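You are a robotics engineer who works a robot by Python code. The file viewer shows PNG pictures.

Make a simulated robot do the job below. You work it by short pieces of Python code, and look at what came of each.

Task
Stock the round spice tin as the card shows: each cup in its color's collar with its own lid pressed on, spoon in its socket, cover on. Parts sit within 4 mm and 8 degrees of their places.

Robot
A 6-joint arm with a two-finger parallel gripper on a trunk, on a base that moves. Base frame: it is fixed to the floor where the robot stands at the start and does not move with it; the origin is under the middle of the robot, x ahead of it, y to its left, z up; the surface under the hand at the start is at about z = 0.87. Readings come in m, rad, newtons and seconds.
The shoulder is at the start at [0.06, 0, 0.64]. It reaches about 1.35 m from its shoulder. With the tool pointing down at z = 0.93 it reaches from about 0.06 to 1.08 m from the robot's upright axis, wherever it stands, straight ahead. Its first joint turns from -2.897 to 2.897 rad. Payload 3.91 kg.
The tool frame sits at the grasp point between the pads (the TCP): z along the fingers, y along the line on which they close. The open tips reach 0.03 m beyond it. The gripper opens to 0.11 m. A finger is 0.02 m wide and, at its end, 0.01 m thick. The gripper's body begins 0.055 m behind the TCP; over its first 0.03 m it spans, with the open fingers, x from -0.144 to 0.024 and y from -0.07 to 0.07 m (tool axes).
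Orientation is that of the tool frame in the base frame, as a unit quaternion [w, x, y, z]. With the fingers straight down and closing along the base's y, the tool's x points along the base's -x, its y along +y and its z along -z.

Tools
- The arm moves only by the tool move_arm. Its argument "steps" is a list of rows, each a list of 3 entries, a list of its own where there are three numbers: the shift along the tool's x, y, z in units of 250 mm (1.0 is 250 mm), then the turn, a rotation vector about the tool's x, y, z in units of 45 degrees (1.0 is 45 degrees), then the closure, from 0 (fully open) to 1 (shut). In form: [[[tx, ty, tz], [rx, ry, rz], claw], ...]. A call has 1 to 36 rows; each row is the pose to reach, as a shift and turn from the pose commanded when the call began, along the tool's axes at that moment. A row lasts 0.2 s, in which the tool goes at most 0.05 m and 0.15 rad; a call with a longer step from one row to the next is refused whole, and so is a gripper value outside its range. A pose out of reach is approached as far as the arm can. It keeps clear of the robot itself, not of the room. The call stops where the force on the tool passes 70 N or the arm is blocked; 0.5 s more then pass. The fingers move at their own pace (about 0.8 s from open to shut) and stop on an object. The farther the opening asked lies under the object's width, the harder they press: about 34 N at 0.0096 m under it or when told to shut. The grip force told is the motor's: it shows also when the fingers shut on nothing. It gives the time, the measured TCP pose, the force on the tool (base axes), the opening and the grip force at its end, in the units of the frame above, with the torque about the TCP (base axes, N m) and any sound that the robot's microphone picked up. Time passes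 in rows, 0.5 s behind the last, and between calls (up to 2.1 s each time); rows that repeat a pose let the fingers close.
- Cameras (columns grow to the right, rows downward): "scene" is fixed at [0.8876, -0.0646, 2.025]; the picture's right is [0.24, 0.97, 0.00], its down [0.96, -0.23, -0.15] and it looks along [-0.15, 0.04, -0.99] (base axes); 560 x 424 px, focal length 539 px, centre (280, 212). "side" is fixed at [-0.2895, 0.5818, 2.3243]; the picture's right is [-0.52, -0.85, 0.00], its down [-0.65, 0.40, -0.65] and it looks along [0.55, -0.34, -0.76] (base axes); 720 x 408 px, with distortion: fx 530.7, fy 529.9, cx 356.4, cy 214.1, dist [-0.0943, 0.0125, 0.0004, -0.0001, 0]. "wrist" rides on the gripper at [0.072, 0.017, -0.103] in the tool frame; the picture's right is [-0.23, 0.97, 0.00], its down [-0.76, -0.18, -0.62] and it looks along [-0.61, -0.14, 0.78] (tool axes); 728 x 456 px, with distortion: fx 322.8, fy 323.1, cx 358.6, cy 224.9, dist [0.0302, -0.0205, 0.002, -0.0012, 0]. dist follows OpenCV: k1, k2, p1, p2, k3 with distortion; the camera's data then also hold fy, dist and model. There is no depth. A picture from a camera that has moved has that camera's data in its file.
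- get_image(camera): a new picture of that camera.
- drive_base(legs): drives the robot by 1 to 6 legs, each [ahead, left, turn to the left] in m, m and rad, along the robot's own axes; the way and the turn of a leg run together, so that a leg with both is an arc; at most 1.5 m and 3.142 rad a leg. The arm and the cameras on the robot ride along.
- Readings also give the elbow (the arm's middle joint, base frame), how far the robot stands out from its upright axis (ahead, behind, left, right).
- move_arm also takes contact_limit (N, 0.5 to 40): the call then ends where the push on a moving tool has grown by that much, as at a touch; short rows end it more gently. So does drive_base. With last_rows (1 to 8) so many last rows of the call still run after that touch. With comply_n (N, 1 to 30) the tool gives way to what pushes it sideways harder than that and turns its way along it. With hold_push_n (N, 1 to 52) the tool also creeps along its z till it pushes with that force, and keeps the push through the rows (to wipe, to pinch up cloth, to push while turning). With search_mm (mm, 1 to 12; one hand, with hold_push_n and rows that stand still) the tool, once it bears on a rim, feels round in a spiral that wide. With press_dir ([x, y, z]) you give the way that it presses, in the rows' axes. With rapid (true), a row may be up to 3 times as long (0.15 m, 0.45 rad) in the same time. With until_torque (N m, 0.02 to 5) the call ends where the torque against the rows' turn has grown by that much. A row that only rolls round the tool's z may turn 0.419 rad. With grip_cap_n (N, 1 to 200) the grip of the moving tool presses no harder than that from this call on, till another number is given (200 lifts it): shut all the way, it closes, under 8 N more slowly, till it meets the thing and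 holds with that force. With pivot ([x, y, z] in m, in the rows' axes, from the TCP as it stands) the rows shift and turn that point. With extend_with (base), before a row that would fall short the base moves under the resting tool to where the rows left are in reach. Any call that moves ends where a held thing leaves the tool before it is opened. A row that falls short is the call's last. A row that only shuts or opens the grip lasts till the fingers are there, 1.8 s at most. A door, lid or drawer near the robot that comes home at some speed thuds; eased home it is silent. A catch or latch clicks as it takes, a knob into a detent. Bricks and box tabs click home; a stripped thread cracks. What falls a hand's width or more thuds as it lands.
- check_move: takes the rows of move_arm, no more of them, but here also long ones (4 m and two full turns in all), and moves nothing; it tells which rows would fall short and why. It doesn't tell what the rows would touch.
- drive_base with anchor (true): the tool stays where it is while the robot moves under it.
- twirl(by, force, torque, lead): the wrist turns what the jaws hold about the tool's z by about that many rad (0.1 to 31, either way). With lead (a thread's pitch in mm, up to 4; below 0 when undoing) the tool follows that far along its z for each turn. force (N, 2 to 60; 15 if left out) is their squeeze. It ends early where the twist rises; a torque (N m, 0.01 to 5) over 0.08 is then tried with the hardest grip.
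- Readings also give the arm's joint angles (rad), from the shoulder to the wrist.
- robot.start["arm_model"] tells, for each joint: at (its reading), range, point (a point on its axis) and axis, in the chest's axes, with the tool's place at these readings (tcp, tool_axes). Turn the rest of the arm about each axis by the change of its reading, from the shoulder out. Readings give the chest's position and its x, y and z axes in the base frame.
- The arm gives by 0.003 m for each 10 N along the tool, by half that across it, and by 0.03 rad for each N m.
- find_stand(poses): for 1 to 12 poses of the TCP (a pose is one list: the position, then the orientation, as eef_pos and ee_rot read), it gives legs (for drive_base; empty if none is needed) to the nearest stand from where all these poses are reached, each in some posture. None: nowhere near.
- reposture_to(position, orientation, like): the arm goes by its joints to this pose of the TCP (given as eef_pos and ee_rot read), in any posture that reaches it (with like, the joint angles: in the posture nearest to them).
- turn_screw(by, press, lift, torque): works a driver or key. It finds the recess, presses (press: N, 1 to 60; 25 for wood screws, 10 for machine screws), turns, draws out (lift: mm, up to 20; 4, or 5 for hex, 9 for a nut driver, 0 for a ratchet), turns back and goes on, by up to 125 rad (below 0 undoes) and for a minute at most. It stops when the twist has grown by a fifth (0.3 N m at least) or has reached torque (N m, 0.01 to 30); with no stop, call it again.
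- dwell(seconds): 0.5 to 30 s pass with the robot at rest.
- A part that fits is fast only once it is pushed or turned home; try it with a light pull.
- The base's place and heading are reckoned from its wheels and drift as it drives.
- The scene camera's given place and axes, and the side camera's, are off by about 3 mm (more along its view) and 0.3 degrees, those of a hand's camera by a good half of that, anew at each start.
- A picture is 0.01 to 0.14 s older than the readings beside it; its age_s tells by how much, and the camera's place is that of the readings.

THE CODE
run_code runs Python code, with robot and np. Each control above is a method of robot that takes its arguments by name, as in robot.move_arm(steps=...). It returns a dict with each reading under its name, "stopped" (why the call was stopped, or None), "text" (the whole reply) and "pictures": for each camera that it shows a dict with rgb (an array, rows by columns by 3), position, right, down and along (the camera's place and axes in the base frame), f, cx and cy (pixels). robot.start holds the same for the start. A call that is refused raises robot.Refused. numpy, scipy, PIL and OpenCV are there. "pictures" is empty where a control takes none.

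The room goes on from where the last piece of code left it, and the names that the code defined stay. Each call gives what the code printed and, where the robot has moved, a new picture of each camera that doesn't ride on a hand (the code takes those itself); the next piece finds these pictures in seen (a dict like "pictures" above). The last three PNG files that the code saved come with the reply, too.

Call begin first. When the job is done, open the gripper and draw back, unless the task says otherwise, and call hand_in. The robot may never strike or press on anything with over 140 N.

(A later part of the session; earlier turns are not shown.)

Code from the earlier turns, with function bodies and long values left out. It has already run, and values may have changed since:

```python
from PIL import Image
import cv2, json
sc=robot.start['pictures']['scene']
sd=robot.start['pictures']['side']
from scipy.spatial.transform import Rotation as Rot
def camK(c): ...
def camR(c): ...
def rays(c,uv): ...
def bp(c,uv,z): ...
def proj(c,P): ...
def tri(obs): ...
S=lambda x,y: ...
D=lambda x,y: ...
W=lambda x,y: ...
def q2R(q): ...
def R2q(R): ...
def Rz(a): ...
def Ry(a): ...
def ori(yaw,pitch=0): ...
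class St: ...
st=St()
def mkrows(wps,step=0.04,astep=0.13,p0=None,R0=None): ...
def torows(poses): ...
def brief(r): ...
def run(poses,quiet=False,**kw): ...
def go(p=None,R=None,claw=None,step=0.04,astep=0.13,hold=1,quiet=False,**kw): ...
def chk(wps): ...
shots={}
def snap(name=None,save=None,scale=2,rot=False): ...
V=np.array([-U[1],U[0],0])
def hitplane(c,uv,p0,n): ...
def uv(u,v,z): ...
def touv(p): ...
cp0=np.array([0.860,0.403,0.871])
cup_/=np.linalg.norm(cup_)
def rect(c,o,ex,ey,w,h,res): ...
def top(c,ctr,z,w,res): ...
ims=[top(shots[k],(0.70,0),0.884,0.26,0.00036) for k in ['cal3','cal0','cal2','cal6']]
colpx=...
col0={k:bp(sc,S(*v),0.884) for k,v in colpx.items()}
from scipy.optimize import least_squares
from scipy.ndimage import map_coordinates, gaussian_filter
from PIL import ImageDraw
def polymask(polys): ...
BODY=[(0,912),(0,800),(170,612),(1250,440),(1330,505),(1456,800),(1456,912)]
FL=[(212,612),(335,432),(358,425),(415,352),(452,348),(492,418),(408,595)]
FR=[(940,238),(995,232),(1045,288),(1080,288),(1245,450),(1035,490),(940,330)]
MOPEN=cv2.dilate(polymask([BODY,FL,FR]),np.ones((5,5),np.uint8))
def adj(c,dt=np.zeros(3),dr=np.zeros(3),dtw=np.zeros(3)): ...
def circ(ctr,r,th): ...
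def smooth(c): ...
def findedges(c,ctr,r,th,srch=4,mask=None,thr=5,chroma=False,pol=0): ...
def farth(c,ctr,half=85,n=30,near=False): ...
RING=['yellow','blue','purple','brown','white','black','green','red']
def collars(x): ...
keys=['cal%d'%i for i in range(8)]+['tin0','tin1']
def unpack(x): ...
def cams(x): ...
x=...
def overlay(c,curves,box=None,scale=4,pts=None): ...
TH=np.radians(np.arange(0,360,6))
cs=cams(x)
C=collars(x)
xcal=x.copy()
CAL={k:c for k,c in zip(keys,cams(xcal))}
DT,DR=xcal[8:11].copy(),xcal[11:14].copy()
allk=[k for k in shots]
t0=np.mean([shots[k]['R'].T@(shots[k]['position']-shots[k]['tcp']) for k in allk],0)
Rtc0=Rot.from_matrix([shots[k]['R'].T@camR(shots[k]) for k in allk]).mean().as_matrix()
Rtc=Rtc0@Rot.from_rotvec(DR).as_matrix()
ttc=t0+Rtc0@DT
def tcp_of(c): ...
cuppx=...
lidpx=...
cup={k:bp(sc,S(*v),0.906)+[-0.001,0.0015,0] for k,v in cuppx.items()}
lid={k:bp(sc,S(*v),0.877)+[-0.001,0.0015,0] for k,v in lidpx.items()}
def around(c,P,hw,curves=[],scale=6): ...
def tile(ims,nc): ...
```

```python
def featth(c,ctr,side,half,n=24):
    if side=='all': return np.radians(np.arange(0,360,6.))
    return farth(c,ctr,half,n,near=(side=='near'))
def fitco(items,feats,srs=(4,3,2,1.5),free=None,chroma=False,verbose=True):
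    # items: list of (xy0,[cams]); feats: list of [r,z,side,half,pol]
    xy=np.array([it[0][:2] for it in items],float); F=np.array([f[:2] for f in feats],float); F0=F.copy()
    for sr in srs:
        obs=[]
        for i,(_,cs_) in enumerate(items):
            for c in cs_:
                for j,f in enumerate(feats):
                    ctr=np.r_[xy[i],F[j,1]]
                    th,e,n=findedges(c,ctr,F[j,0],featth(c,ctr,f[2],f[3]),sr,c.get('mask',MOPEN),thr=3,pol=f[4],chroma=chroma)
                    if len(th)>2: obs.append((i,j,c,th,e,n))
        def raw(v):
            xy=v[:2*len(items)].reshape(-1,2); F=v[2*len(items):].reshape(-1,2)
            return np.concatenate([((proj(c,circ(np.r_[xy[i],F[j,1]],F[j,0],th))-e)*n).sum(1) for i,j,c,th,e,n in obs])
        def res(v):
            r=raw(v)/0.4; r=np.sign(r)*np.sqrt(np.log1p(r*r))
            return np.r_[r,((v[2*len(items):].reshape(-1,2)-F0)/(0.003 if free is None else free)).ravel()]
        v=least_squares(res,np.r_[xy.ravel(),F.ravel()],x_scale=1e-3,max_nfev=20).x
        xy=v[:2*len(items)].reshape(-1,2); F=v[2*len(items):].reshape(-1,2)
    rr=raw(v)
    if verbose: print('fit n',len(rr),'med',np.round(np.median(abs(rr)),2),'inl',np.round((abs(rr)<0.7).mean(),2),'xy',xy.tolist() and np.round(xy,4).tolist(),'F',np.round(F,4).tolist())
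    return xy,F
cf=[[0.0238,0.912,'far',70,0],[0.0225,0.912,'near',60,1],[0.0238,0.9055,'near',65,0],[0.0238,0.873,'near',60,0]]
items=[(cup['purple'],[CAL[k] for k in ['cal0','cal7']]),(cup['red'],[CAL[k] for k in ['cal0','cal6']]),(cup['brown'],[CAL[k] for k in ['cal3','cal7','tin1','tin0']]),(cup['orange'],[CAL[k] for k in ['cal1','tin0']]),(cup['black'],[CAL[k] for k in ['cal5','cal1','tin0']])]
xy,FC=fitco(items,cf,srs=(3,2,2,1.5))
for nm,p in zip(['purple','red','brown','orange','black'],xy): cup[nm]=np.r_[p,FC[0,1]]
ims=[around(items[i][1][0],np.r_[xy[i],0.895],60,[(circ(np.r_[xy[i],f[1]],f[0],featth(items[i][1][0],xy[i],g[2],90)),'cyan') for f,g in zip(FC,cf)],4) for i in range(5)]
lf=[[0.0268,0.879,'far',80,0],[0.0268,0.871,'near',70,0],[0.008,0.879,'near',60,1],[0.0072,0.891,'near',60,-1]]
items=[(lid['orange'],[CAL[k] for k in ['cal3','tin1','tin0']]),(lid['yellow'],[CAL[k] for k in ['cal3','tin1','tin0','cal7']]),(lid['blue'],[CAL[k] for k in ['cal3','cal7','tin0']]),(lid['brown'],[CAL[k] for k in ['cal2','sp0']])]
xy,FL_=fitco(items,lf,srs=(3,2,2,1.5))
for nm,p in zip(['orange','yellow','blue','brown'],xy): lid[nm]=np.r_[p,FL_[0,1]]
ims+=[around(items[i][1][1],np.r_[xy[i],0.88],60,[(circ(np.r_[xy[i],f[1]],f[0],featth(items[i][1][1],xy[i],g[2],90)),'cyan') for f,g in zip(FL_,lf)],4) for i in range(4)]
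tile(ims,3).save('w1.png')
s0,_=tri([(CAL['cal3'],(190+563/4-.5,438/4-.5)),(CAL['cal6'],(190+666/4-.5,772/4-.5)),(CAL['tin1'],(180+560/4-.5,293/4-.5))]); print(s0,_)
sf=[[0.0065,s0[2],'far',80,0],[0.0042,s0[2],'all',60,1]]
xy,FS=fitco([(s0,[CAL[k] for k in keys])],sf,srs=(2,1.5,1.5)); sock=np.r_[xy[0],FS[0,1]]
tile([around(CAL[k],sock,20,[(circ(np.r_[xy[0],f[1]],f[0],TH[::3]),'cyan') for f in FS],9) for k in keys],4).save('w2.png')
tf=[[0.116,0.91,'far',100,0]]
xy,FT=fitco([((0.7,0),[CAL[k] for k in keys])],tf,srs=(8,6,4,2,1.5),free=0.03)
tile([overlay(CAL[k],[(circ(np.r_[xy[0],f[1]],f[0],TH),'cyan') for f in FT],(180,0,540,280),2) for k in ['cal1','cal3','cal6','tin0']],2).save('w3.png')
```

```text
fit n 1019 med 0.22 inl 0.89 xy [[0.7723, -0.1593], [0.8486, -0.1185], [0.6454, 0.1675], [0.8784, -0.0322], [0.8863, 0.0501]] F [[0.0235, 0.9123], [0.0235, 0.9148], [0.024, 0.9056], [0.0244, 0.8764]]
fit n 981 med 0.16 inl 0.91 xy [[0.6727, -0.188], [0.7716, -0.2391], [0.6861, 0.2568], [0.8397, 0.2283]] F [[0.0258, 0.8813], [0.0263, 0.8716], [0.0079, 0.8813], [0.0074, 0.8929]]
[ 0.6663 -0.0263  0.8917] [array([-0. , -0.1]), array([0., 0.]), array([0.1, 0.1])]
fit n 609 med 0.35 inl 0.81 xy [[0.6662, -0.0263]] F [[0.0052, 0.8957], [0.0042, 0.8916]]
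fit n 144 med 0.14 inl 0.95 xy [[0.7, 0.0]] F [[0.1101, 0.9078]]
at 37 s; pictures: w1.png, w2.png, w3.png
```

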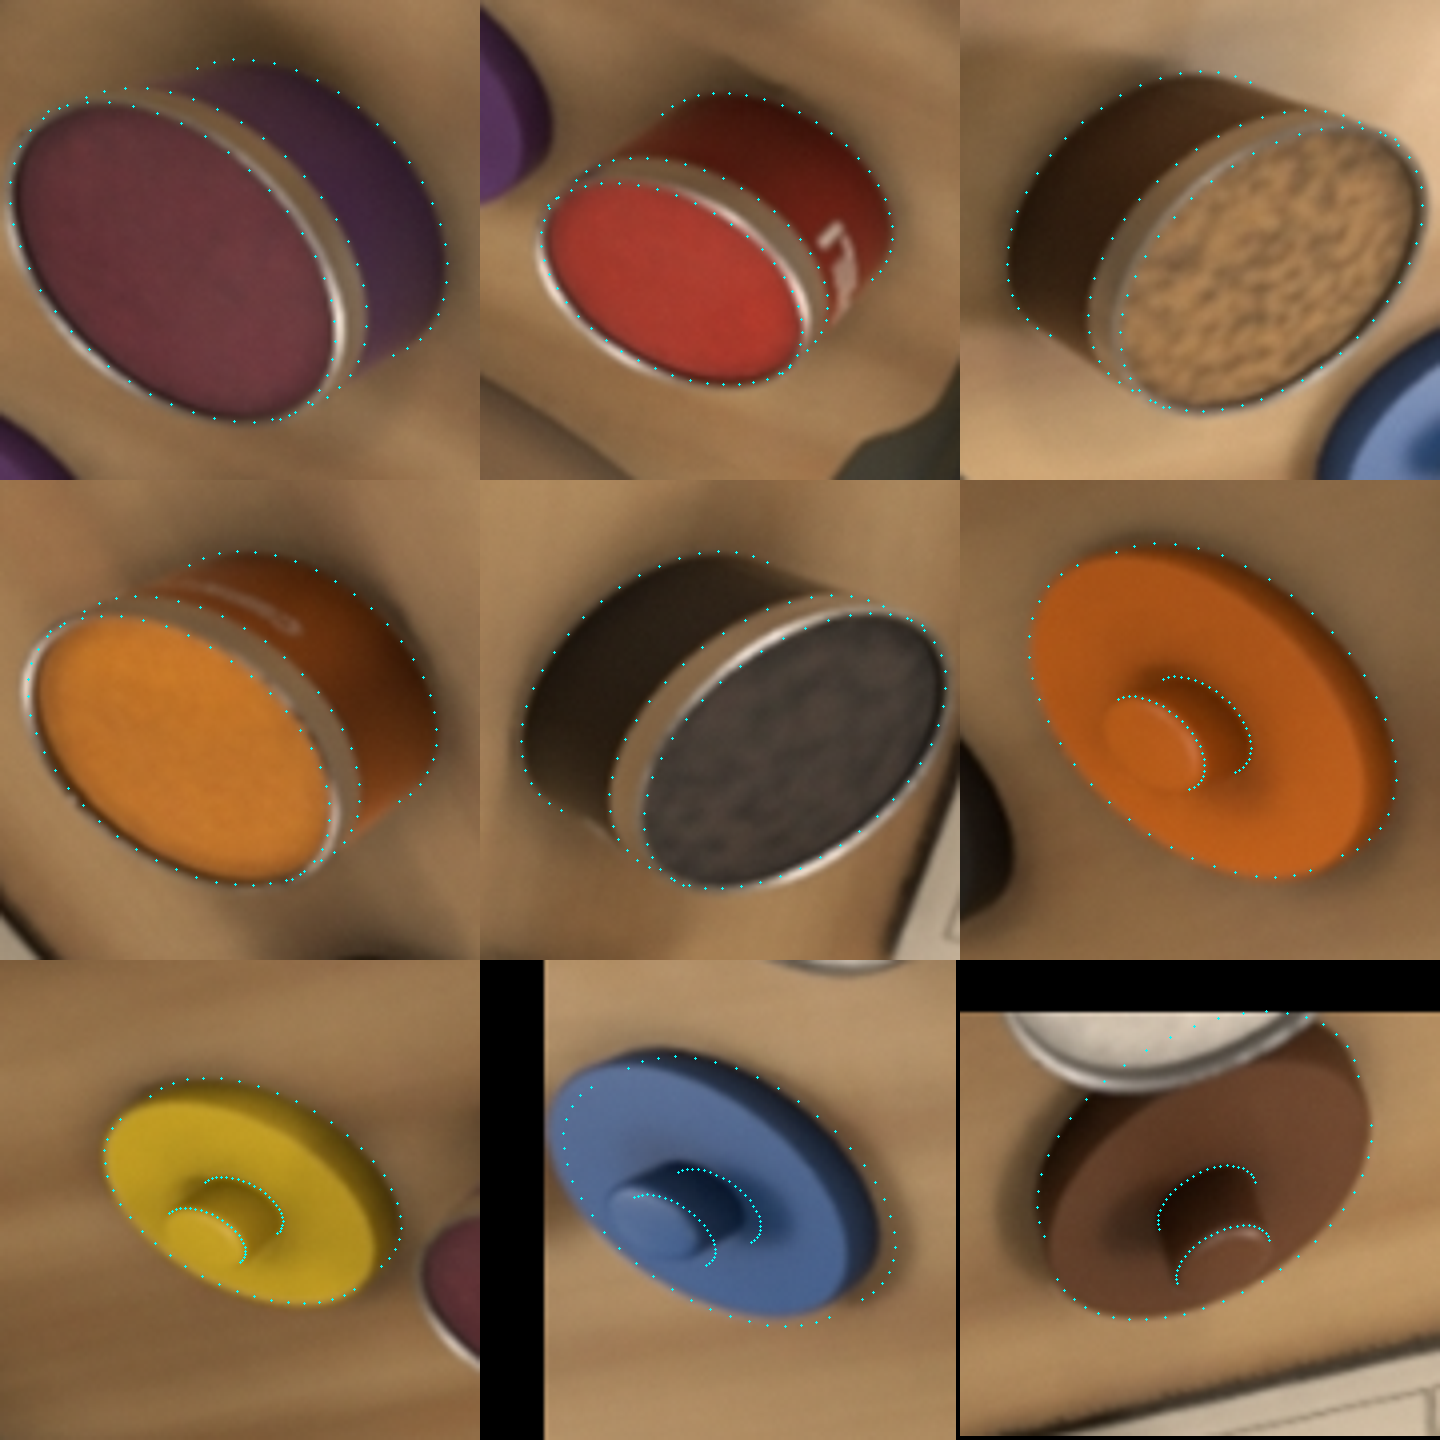

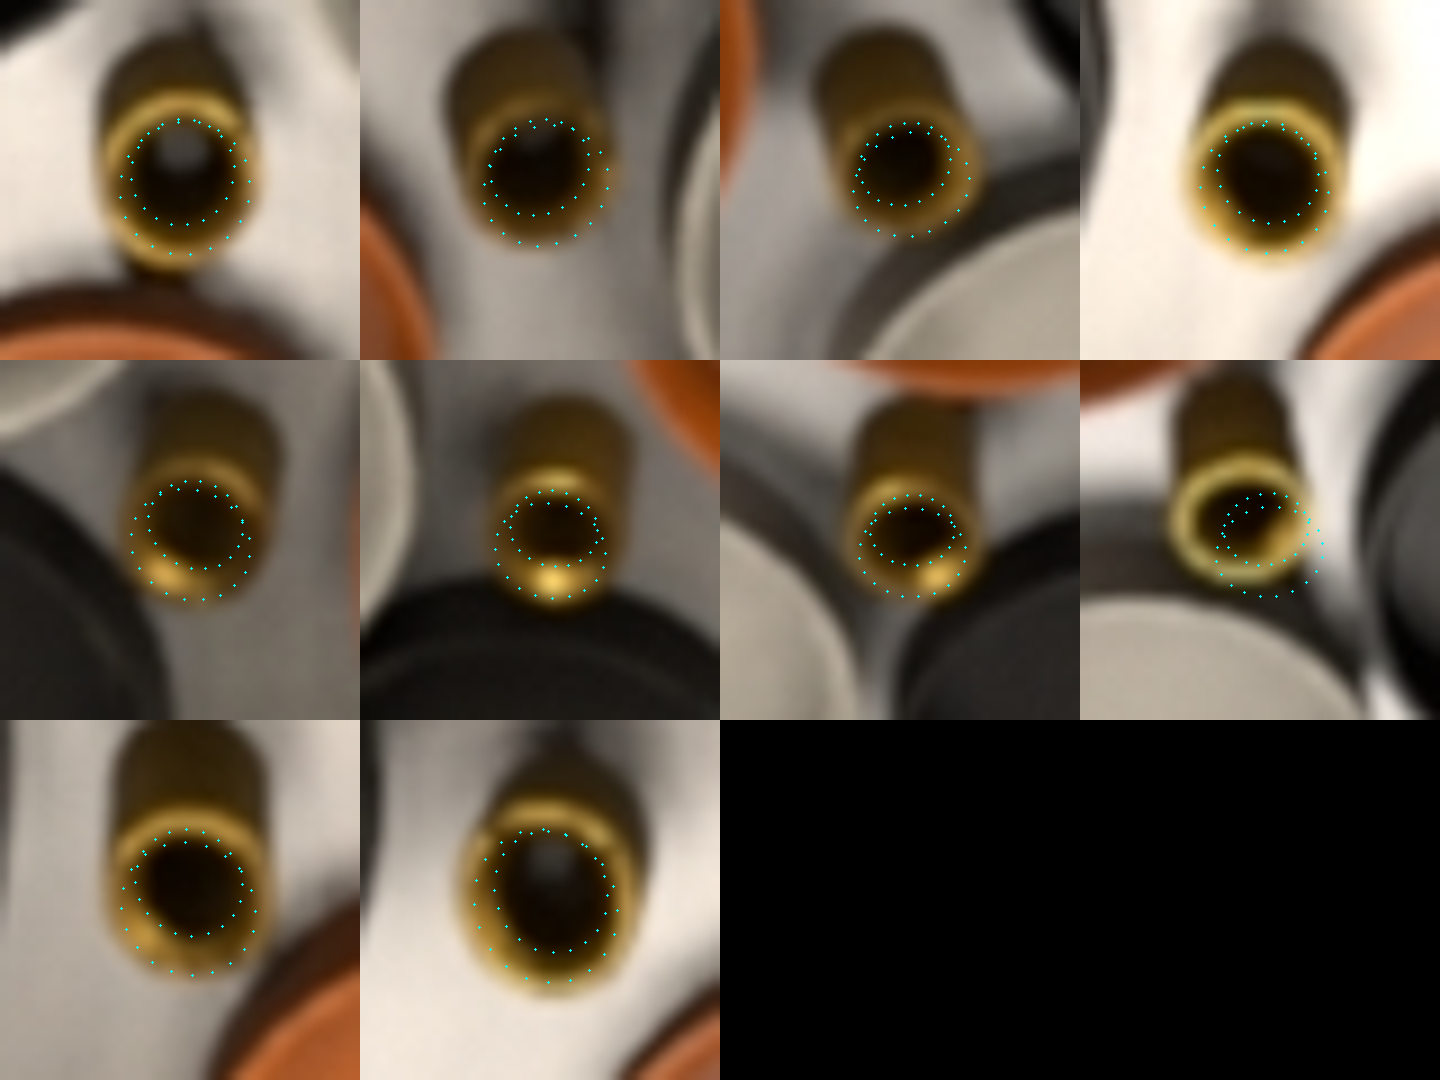

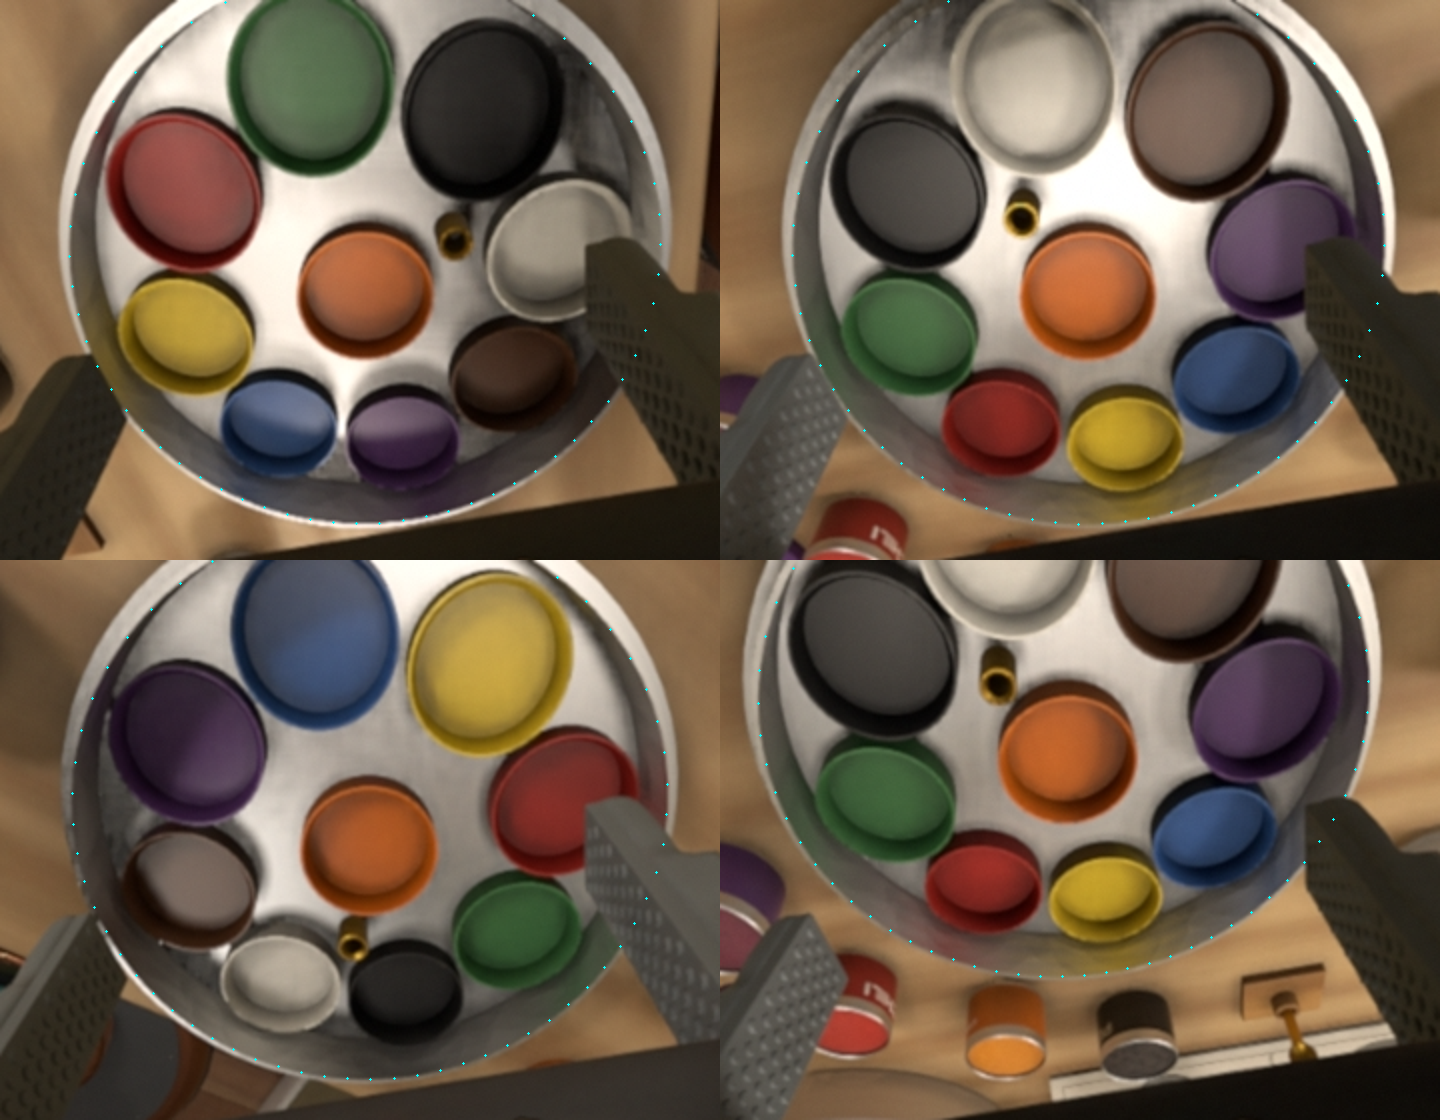

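```python
def calib(x,keys,srs):
    def cams(x):
        m,dt,dr,pv=unpack(x); return [adj(shots[k],dt,dr+pv[i,3:],pv[i,:3]) for i,k in enumerate(keys)]
    for it,sr in enumerate(srs):
        m=x[:8]; cs=cams(x); C=collars(m); obs=[]
        for i,c in enumerate(cs):
            for nm,ctr in C.items():
                th,e,n=findedges(c,ctr,m[5],farth(c,ctr,80),sr,MOPEN,thr=8)
                if len(th)>3: obs.append((i,nm,0,th,e,n))
                if sr<=2 and nm not in('white',):
                    cf=np.r_[ctr[:2],m[7]]
                    th,e,n=findedges(c,cf,m[6],farth(c,ctr,60,15),sr,MOPEN,thr=5,pol=-1)
                    if len(th)>3: obs.append((i,nm,1,th,e,n))
        def raw(x):
            m,dt,dr,pv=unpack(x); cs=cams(x); C=collars(m); out=[]
            for i in range(len(cs)):
                oo=[o for o in obs if o[0]==i]
                P=np.vstack([circ(C[nm],m[5],th) if t==0 else circ(np.r_[C[nm][:2],m[7]],m[6],th) for _,nm,t,th,e,n in oo])
                out.append(((proj(cs[i],P)-np.vstack([o[4] for o in oo]))*np.vstack([o[5] for o in oo])).sum(1))
            return out
        def res(x):
            m,dt,dr,pv=unpack(x)
            r=np.concatenate(raw(x))/(0.3 if sr<=2 else 1.0); r=np.sign(r)*np.sqrt(np.log1p(r*r))*(0.5 if sr<=2 else 1)
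            return np.r_[r,dt/0.002,dr/0.004,(pv[:,:3]/0.0006).ravel(),(pv[:,3:]/0.001).ravel(),(m[6]-0.0248)/0.01,(m[7]-0.877)/0.01]
        sol=least_squares(res,x,x_scale=1e-3,max_nfev=15); x=sol.x
        print(it,sum(len(o[3]) for o in obs),round(sol.cost),x[:8],x[8:11]*1000,np.degrees(x[11:14]))
    print([(len(r),round(np.median(abs(r)),2)) for r in raw(x)])
    print(np.c_[x[14:].reshape(-1,6)[:,:3]*1000,np.degrees(x[14:].reshape(-1,6)[:,3:])])
    return x,cams(x)
overlay(CAL['cal7'],[(circ(p,xcal[5],TH),'cyan') for p in C.values()],(190,0,540,280),3).save('w1.png')
print(shots['cal7']['age_s'],[shots[k]['age_s'] for k in keys])
x=xcal.copy(); x[14+7*6:14+8*6]=0
x,cs=calib(x,keys,[6,5,4,3,2,1.5,1.5])
overlay(cs[7],[(circ(p,x[5],TH),'cyan') for p in collars(x).values()],(190,0,540,280),3).save('w2.png')
```

```text
0.031 [0.043, 0.037, 0.049, 0.037, 0.03, 0.042, 0.036, 0.031, 0.052, 0.031]
0 2376 680 [0.7001 0.0003 0.8867 0.0791 0.2755 0.0279 0.0248 0.877 ] [4.0255 0.4822 0.5667] [-0.1304  0.3133  0.0858]
1 2342 559 [0.7001 0.0003 0.8863 0.0792 0.2754 0.0279 0.0248 0.877 ] [4.0155 0.521  0.5642] [-0.095   0.3131  0.0907]
2 2369 511 [0.7001 0.0003 0.8862 0.0793 0.2751 0.0279 0.0248 0.877 ] [3.9378 0.5112 0.481 ] [-0.0884  0.3251  0.1107]
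3 2385 483 [0.7001 0.0003 0.8864 0.0792 0.275  0.0279 0.0248 0.877 ] [3.9195 0.5992 0.5558] [-0.0876  0.3307  0.1054]
4 3250 473 [0.7001 0.0004 0.8875 0.0789 0.2757 0.0278 0.0248 0.8758] [3.5703 0.2605 0.3239] [-0.2793  0.3968  0.1084]
5 3263 406 [0.7001 0.0004 0.8876 0.0789 0.2767 0.0278 0.0248 0.8758] [3.6522 0.1579 0.2068] [-0.3235  0.3879  0.0507]
6 3227 391 [0.7001 0.0004 0.8875 0.0789 0.2767 0.0278 0.0249 0.8757] [3.6643 0.1059 0.1731] [-0.3314  0.3844  0.0511]
[(321, np.float64(0.24)), (317, np.float64(0.17)), (310, np.float64(0.2)), (329, np.float64(0.2)), (332, np.float64(0.24)), (337, np.float64(0.27)), (316, np.float64(0.28)), (293, np.float64(0.21)), (344, np.float64(0.25)), (328, np.float64(0.2))]
[[-0.0841 -0.1545  0.6671 -0.0052  0.0003  0.0222]
 [-0.4585  0.7808 -0.424  -0.0087  0.0165  0.0221]
 [ 0.7639 -0.3508 -0.2328  0.049  -0.0149 -0.0019]
 [ 0.1766 -0.8163  0.0466  0.0002 -0.0271 -0.0614]
 [ 0.2753  0.6542 -0.4864 -0.005   0.0446 -0.0222]
 [ 0.261   0.6011 -0.8744  0.0406  0.0061  0.0482]
 [-0.2005  0.3866 -0.4874  0.002  -0.0313  0.0172]
 [-0.7553 -0.8233  0.2053 -0.0556  0.0414  0.0102]
 [-0.0507  0.0351  0.6187 -0.0245  0.0086 -0.0294]
 [ 0.0751 -0.3101  0.9731 -0.0134 -0.0202 -0.0017]]
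at 37 s; pictures: w1.png, w2.png
```

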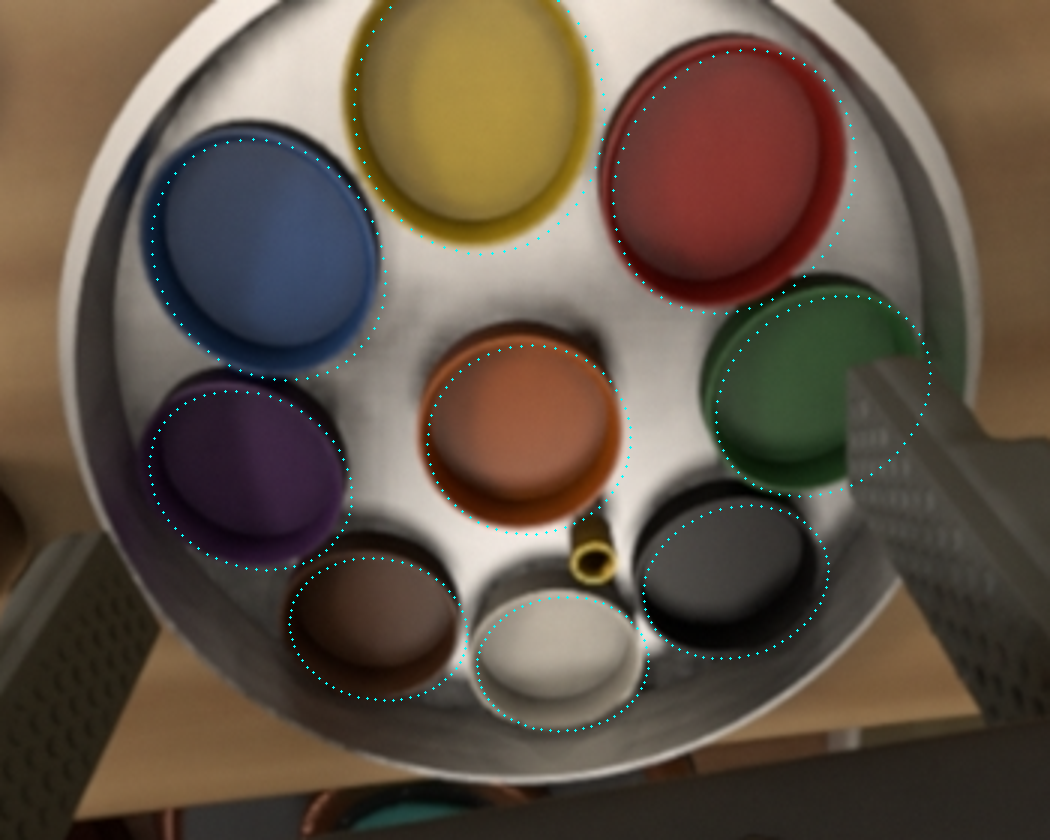

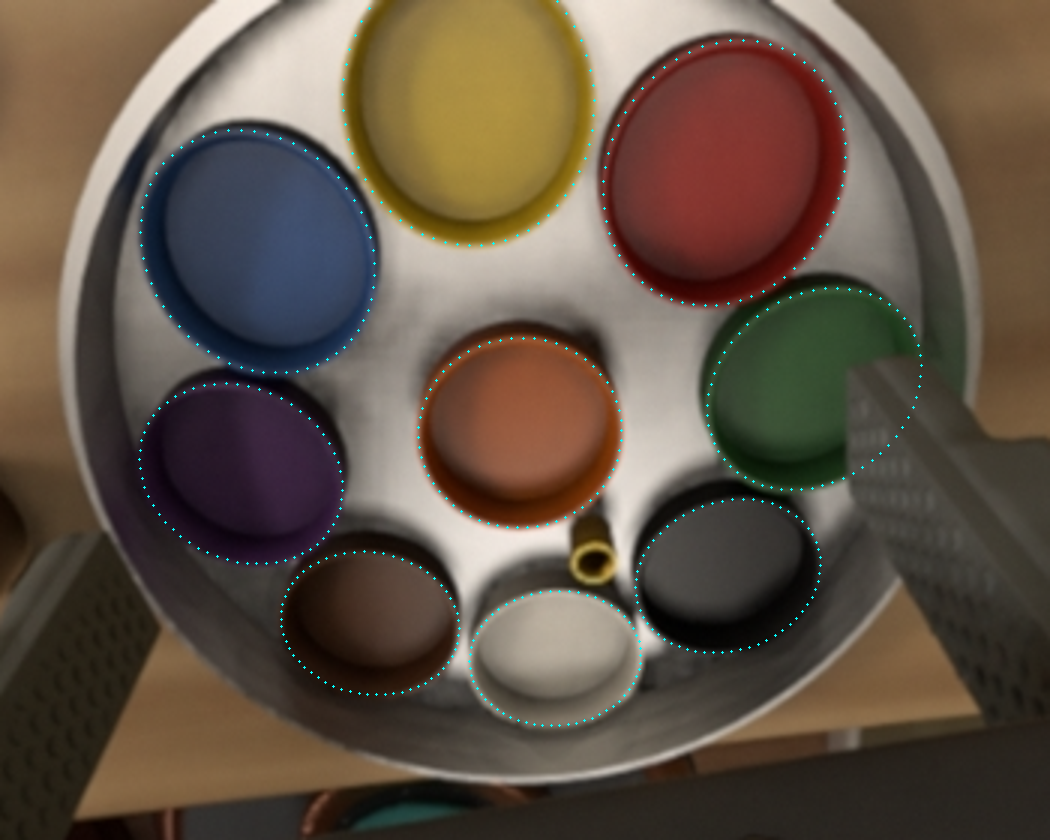

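```python
xcal=x.copy(); CAL={k:c for k,c in zip(keys,cs)}
DT,DR=xcal[8:11].copy(),xcal[11:14].copy()
Rtc=Rtc0@Rot.from_rotvec(DR).as_matrix(); ttc=t0+Rtc0@DT
CAL['sp0']=adj(shots['sp0'],DT,DR); COL=collars(xcal); TIN=COL['orange']
print(ttc)
# radial profiles of the tin wall
ims=[]
for k in ['cal1','cal3','tin0','cal7']:
    ims.append(overlay(CAL[k],[(circ(np.r_[TIN[:2],0.904],0.1135,TH),'cyan'),(circ(np.r_[TIN[:2],0.874],0.111,TH),'magenta')],(180,0,540,280),2))
tile(ims,2).save('w1.png')
Image.fromarray(np.clip((sc['rgb']/255.)**0.6*255,0,255).astype(np.uint8)).crop((30,0,230,424)).resize((800,1696),Image.BICUBIC).save('w2.png')
Image.fromarray(np.clip((sd['rgb']/255.)**0.6*255,0,255).astype(np.uint8)).crop((300,90,620,408)).resize((1280,1272),Image.BICUBIC).save('w3.png')
R2=lambda x,y:(727.5-x/2,455.5-y/2)
print('spoon top',tri([(CAL['sp0'],R2(749,605)),(CAL['cal2'],(27,151)),(CAL['cal4'],(662,209))]))
print('holder top',tri([(CAL['sp0'],R2(763,717)),(CAL['cal2'],(72,120)),(CAL['cal4'],(620,180))]))
```

```text
[ 0.0711  0.021  -0.1043]
spoon top (array([0.865 , 0.1438, 0.9393]), [array([3.2, 1.2]), array([ 0.7, -0.1]), array([-3.6,  0.8])])
holder top (array([0.8679, 0.1435, 0.8922]), [array([0.5, 0.9]), array([ 0.2, -0.1]), array([-0.7, -0.3])])
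at 37 s; pictures: w1.png, w2.png, w3.png
```

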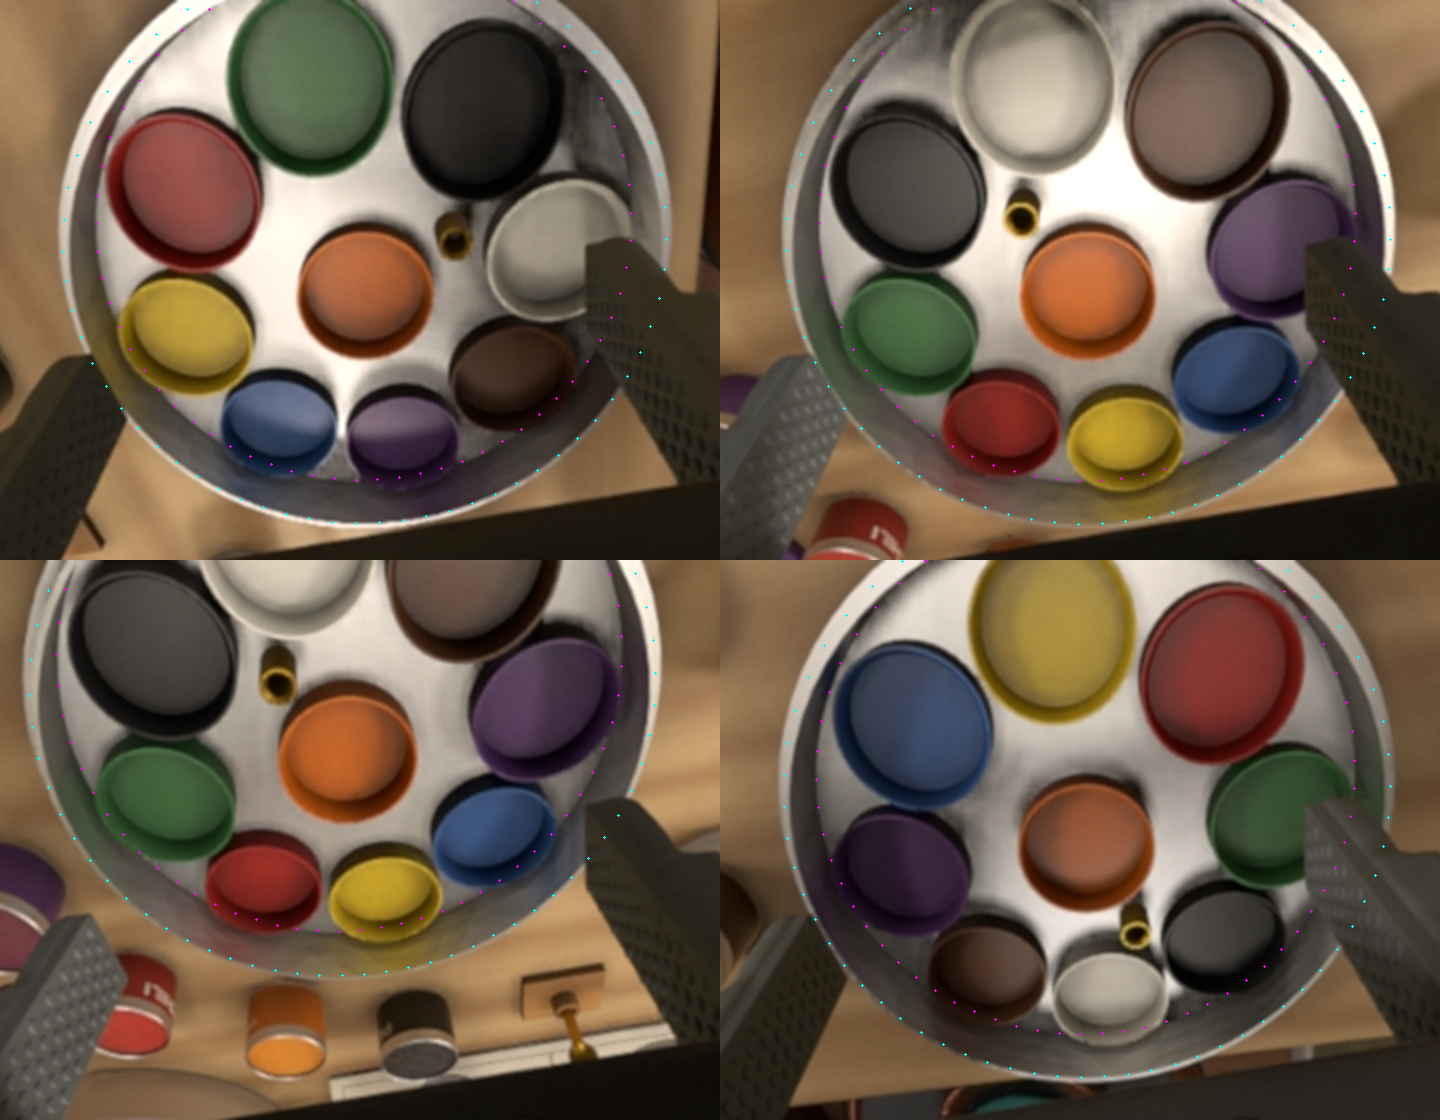

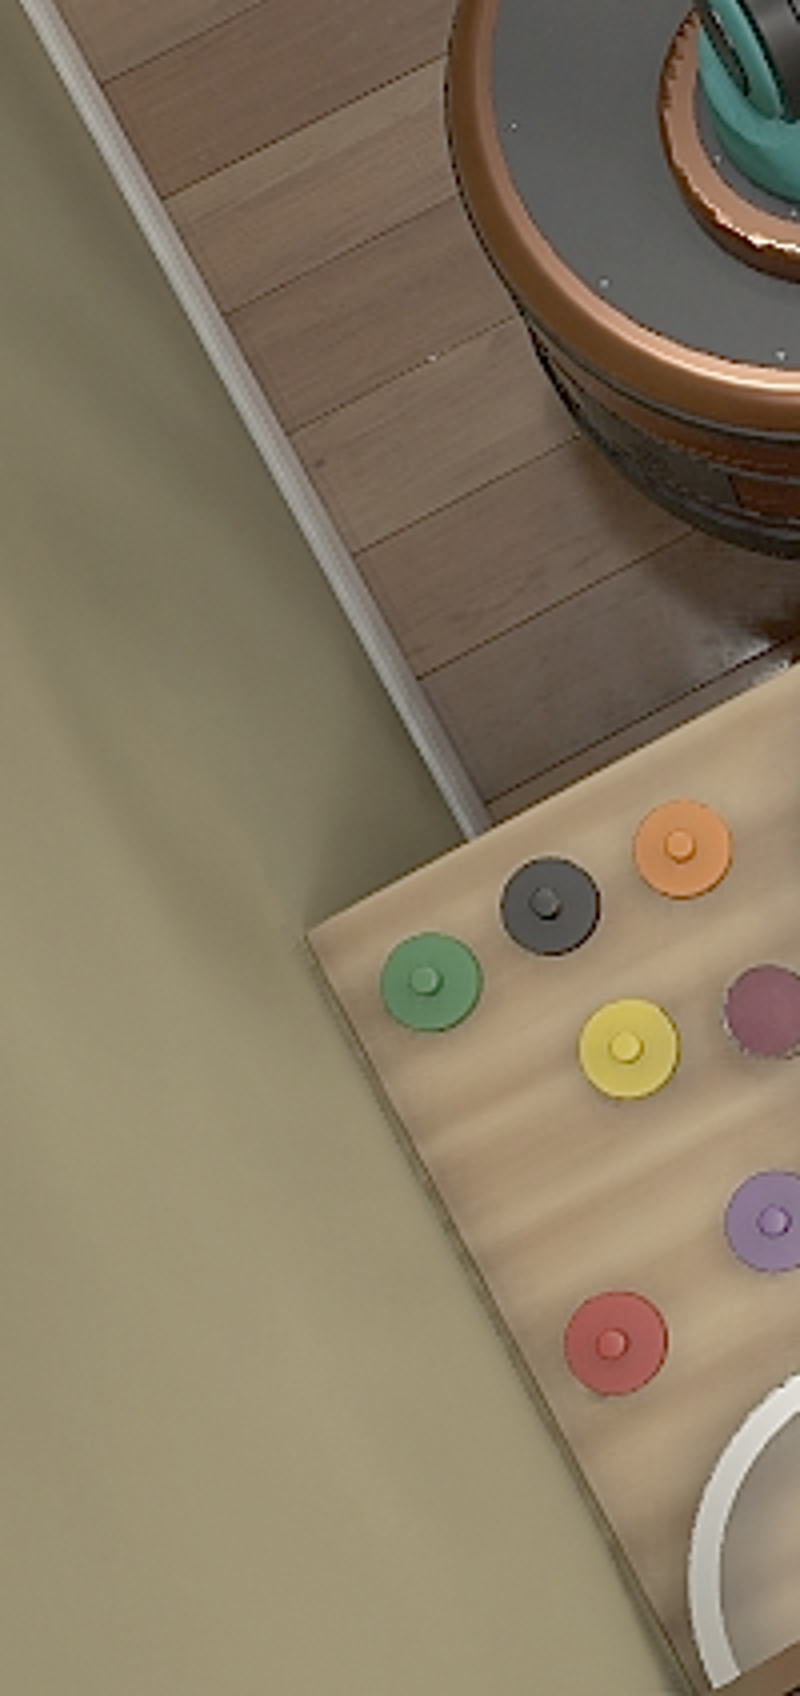

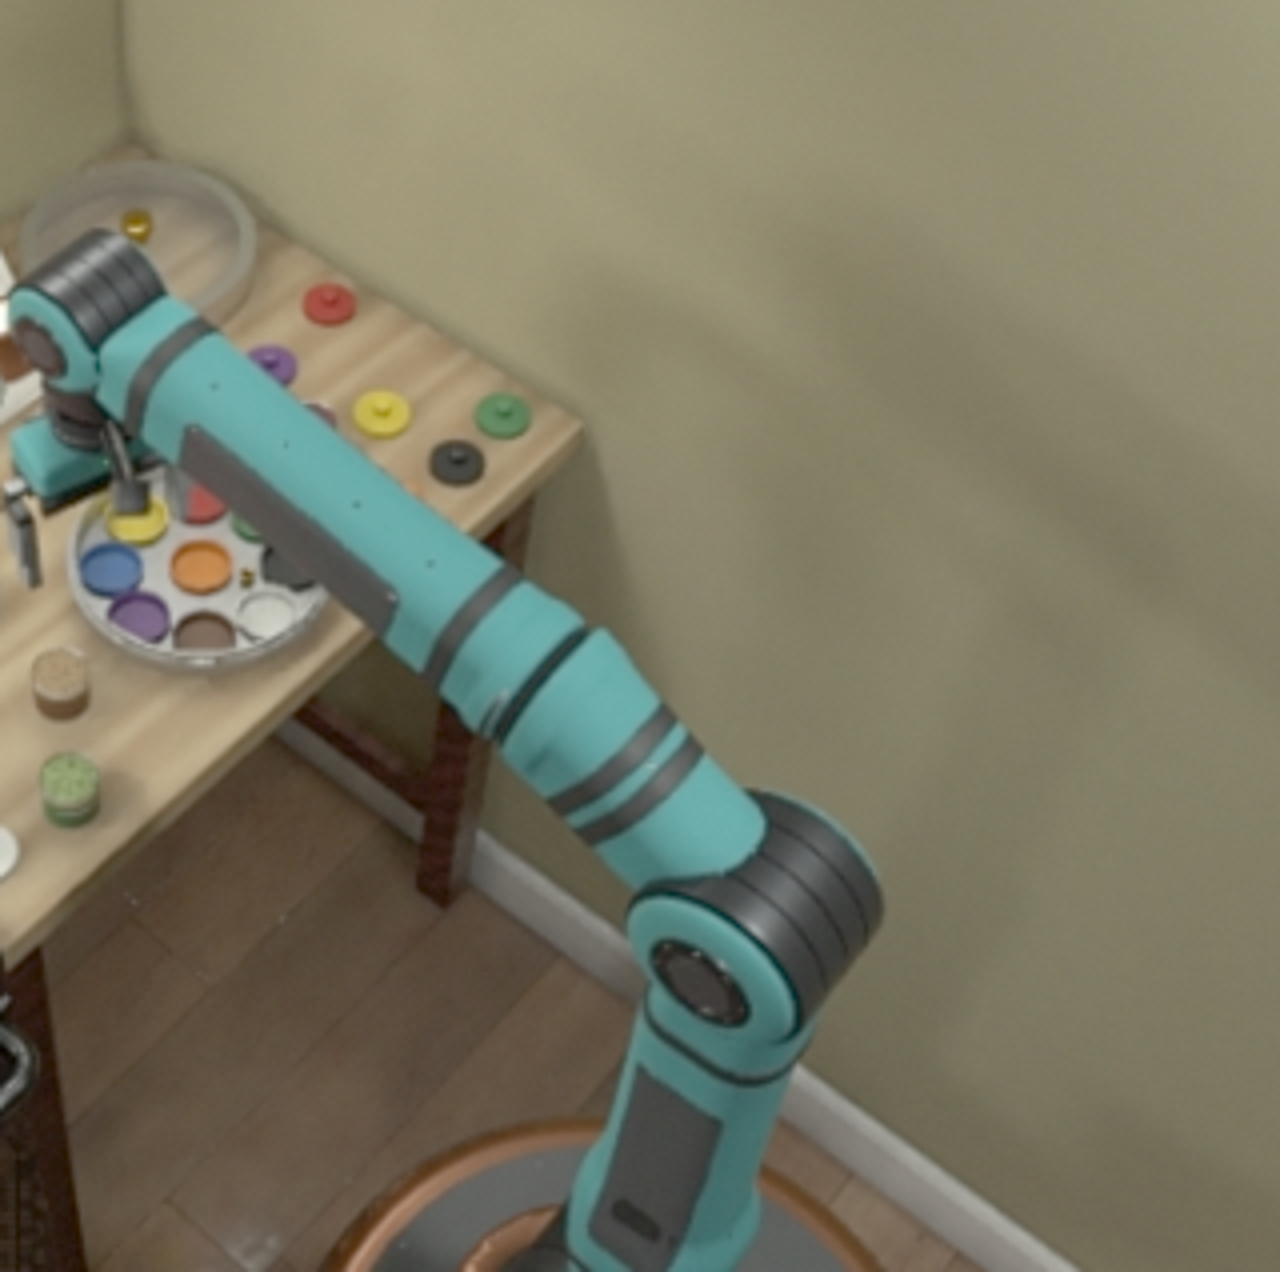

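```python
def snapc(name=None,save=None,**k):
    c=snap(None,save,**k); d=adj(c,DT,DR)
    # fuse with the TCP reading (both noisy)
    p,R=tcp_of(d); d['position']=d['position']+0.5*(c['tcp']-p)
    d['tcpf']=0.5*(c['tcp']+p); d['Rf']=R; d['cmd']=st.p.copy(); d['w']=st.last['grip_width']
    if name: shots[name]=d
    return d
go([0.72,0.05,1.12],ori(-70,0),quiet=True); go([0.74,0.08,1.12],ori(15,30),quiet=True)
P3=cp0+cup_*0.235-V*0.28; Rr=ori(15,58)
go(P3-Rr[:,2]*0.14-Rr[:,0]*0.02,Rr)
cards=[]
for dd in [(0,0),(0.006,0.004),(-0.005,0.009)]:
    go(P3-Rr[:,2]*0.058-Rr[:,0]*(0.02+dd[0])+Rr[:,1]*dd[1],Rr,step=0.02); cards.append(snapc(None,'w1.png',rot=True))
tile([Image.fromarray(rect(c,cp0+cup_*0.28-V*0.24,-V,-cup_,0.08,0.09,0.00016)) for c in cards],3).save('w2.png')
```

```text
t=45.3 pos [0.9354 0.135  1.1703] dRot [-0.07 -0.05  0.07] F [-0.4, -0.7, 0.1] T [-0.01, 0.0, -0.02] w 0.1099 gf 0.1 stop None
t=46.9 pos [1.0015 0.1532 1.1264] dRot [-0.07 -0.05  0.07] F [0.0, -0.6, -0.4] T [0.01, 0.01, 0.01] w 0.1099 gf 0.1 stop None
t=47.5 pos [1.003  0.1569 1.1325] dRot [-0.02 -0.05  0.22] F [-0.8, 0.1, 0.2] T [0.0, 0.01, 0.0] w 0.1099 gf 0.1 stop None
t=48.3 pos [0.9964 0.1609 1.1206] dRot [-0.02 -0.05  0.22] F [0.2, -0.6, 0.1] T [-0.01, 0.02, 0.0] w 0.1099 gf 0.1 stop None
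at 48 s; pictures: scene, side, w1.png, w2.png
```

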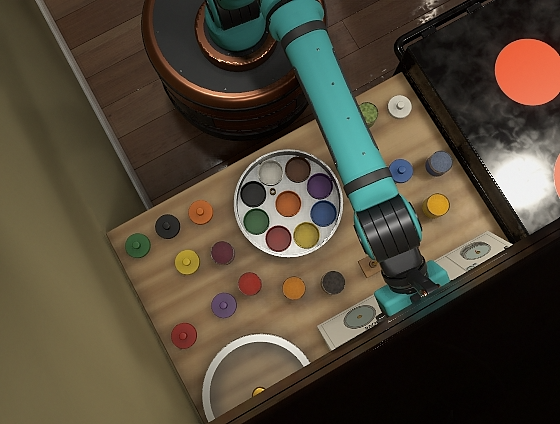

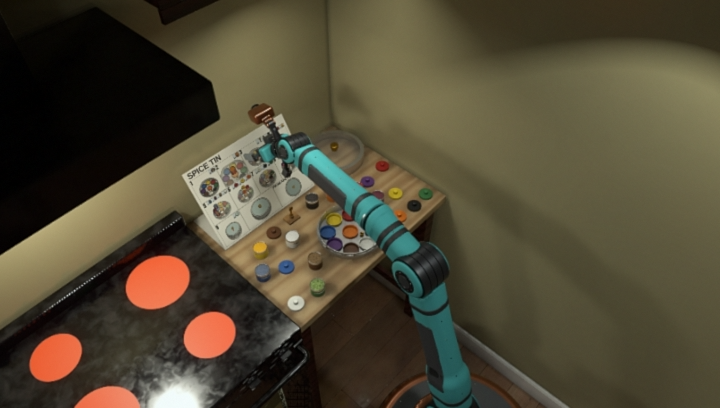

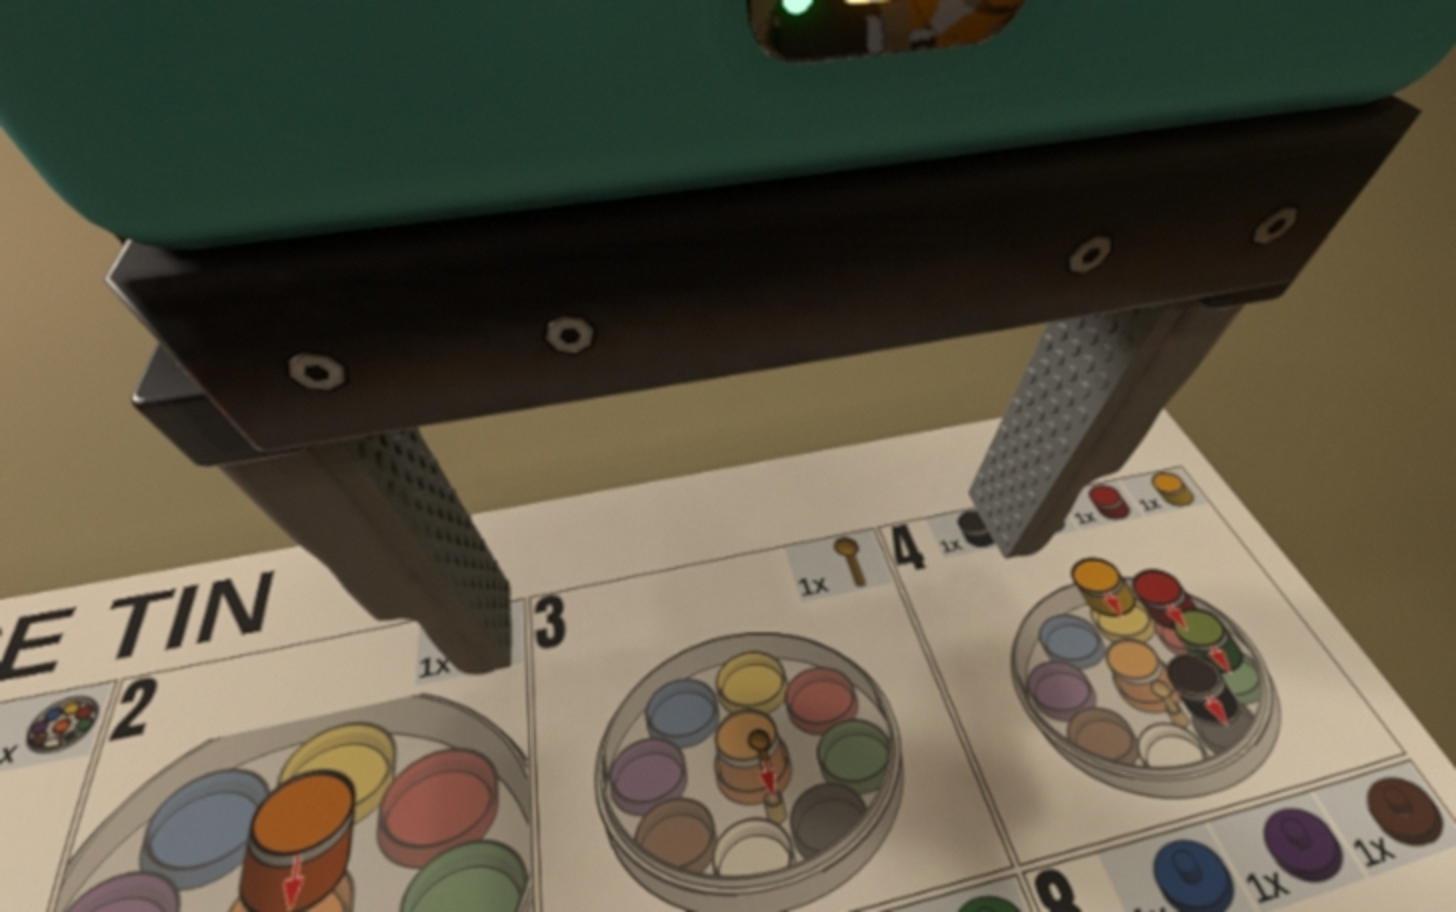

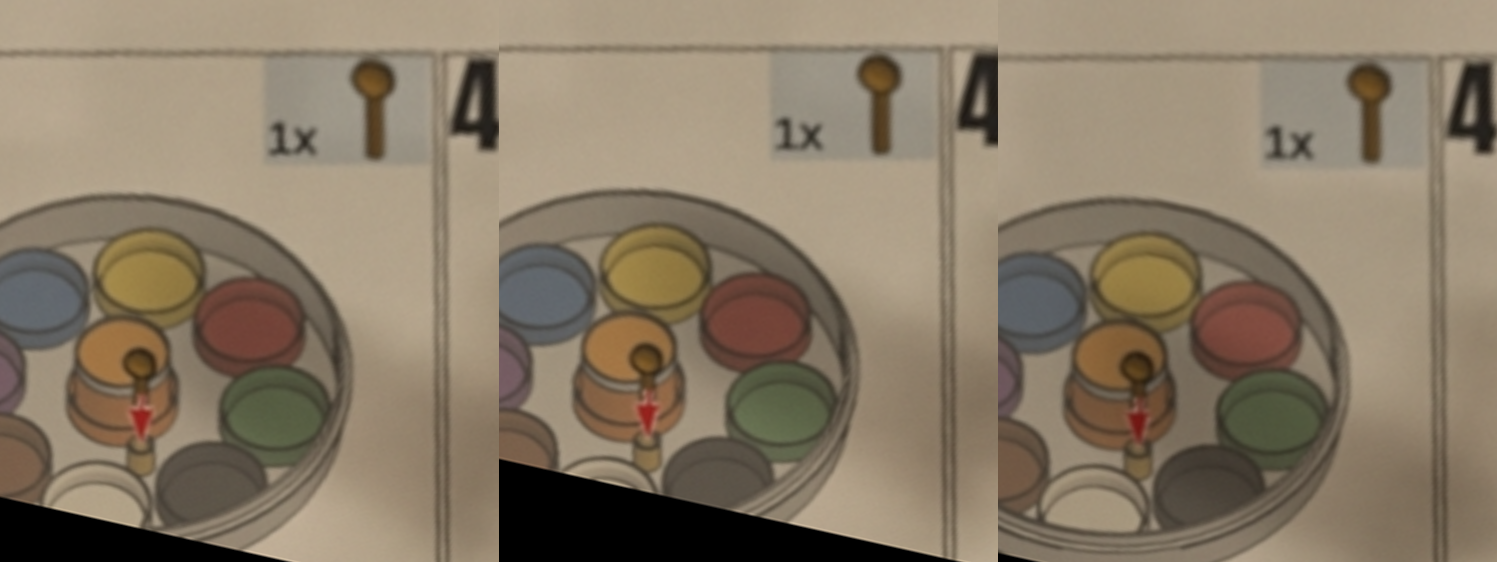

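```python
a=tile([Image.fromarray(rect(c,cp0+cup_*0.274-V*0.29,-V,-cup_,0.02,0.022,0.00004)) for c in cards]+[Image.fromarray(rect(c,cp0+cup_*0.231-V*0.2525,-V,-cup_,0.02,0.022,0.00004)) for c in cards],3)
a=np.array(a).astype(float); Image.fromarray(np.clip((a-30)*1.8,0,255).astype(np.uint8)).save('w1.png')
go(P3-Rr[:,2]*0.16,Rr,quiet=True)
go(uv(0.84,-0.085,1.06),ori(15,40),quiet=True)
go(uv(0.835,-0.085,0.985),ori(15,35))
c=snapc('sp1','w2.png',rot=True)
go(uv(0.76,-0.085,1.08),ori(15,35),quiet=True)
go(uv(0.52,-0.18,1.08),ori(15,35),quiet=True)
go(uv(0.53,-0.18,0.97),ori(15,38))
c=snapc('tin2','w3.png',rot=True)
```

```text
t=51.9 pos [0.8288 0.1336 0.9865] dRot [ 0.19 -0.09  0.12] F [-0.4, -0.2, 0.2] T [0.04, 0.0, 0.03] w 0.1099 gf 0.0 stop None
t=56.5 pos [ 0.5576 -0.0356  0.9688] dRot [-0.03  0.21  0.19] F [-0.1, 0.5, 0.1] T [-0.03, 0.0, 0.01] w 0.1099 gf 0.1 stop None
at 57 s; pictures: scene, side, w1.png, w2.png, w3.png
```

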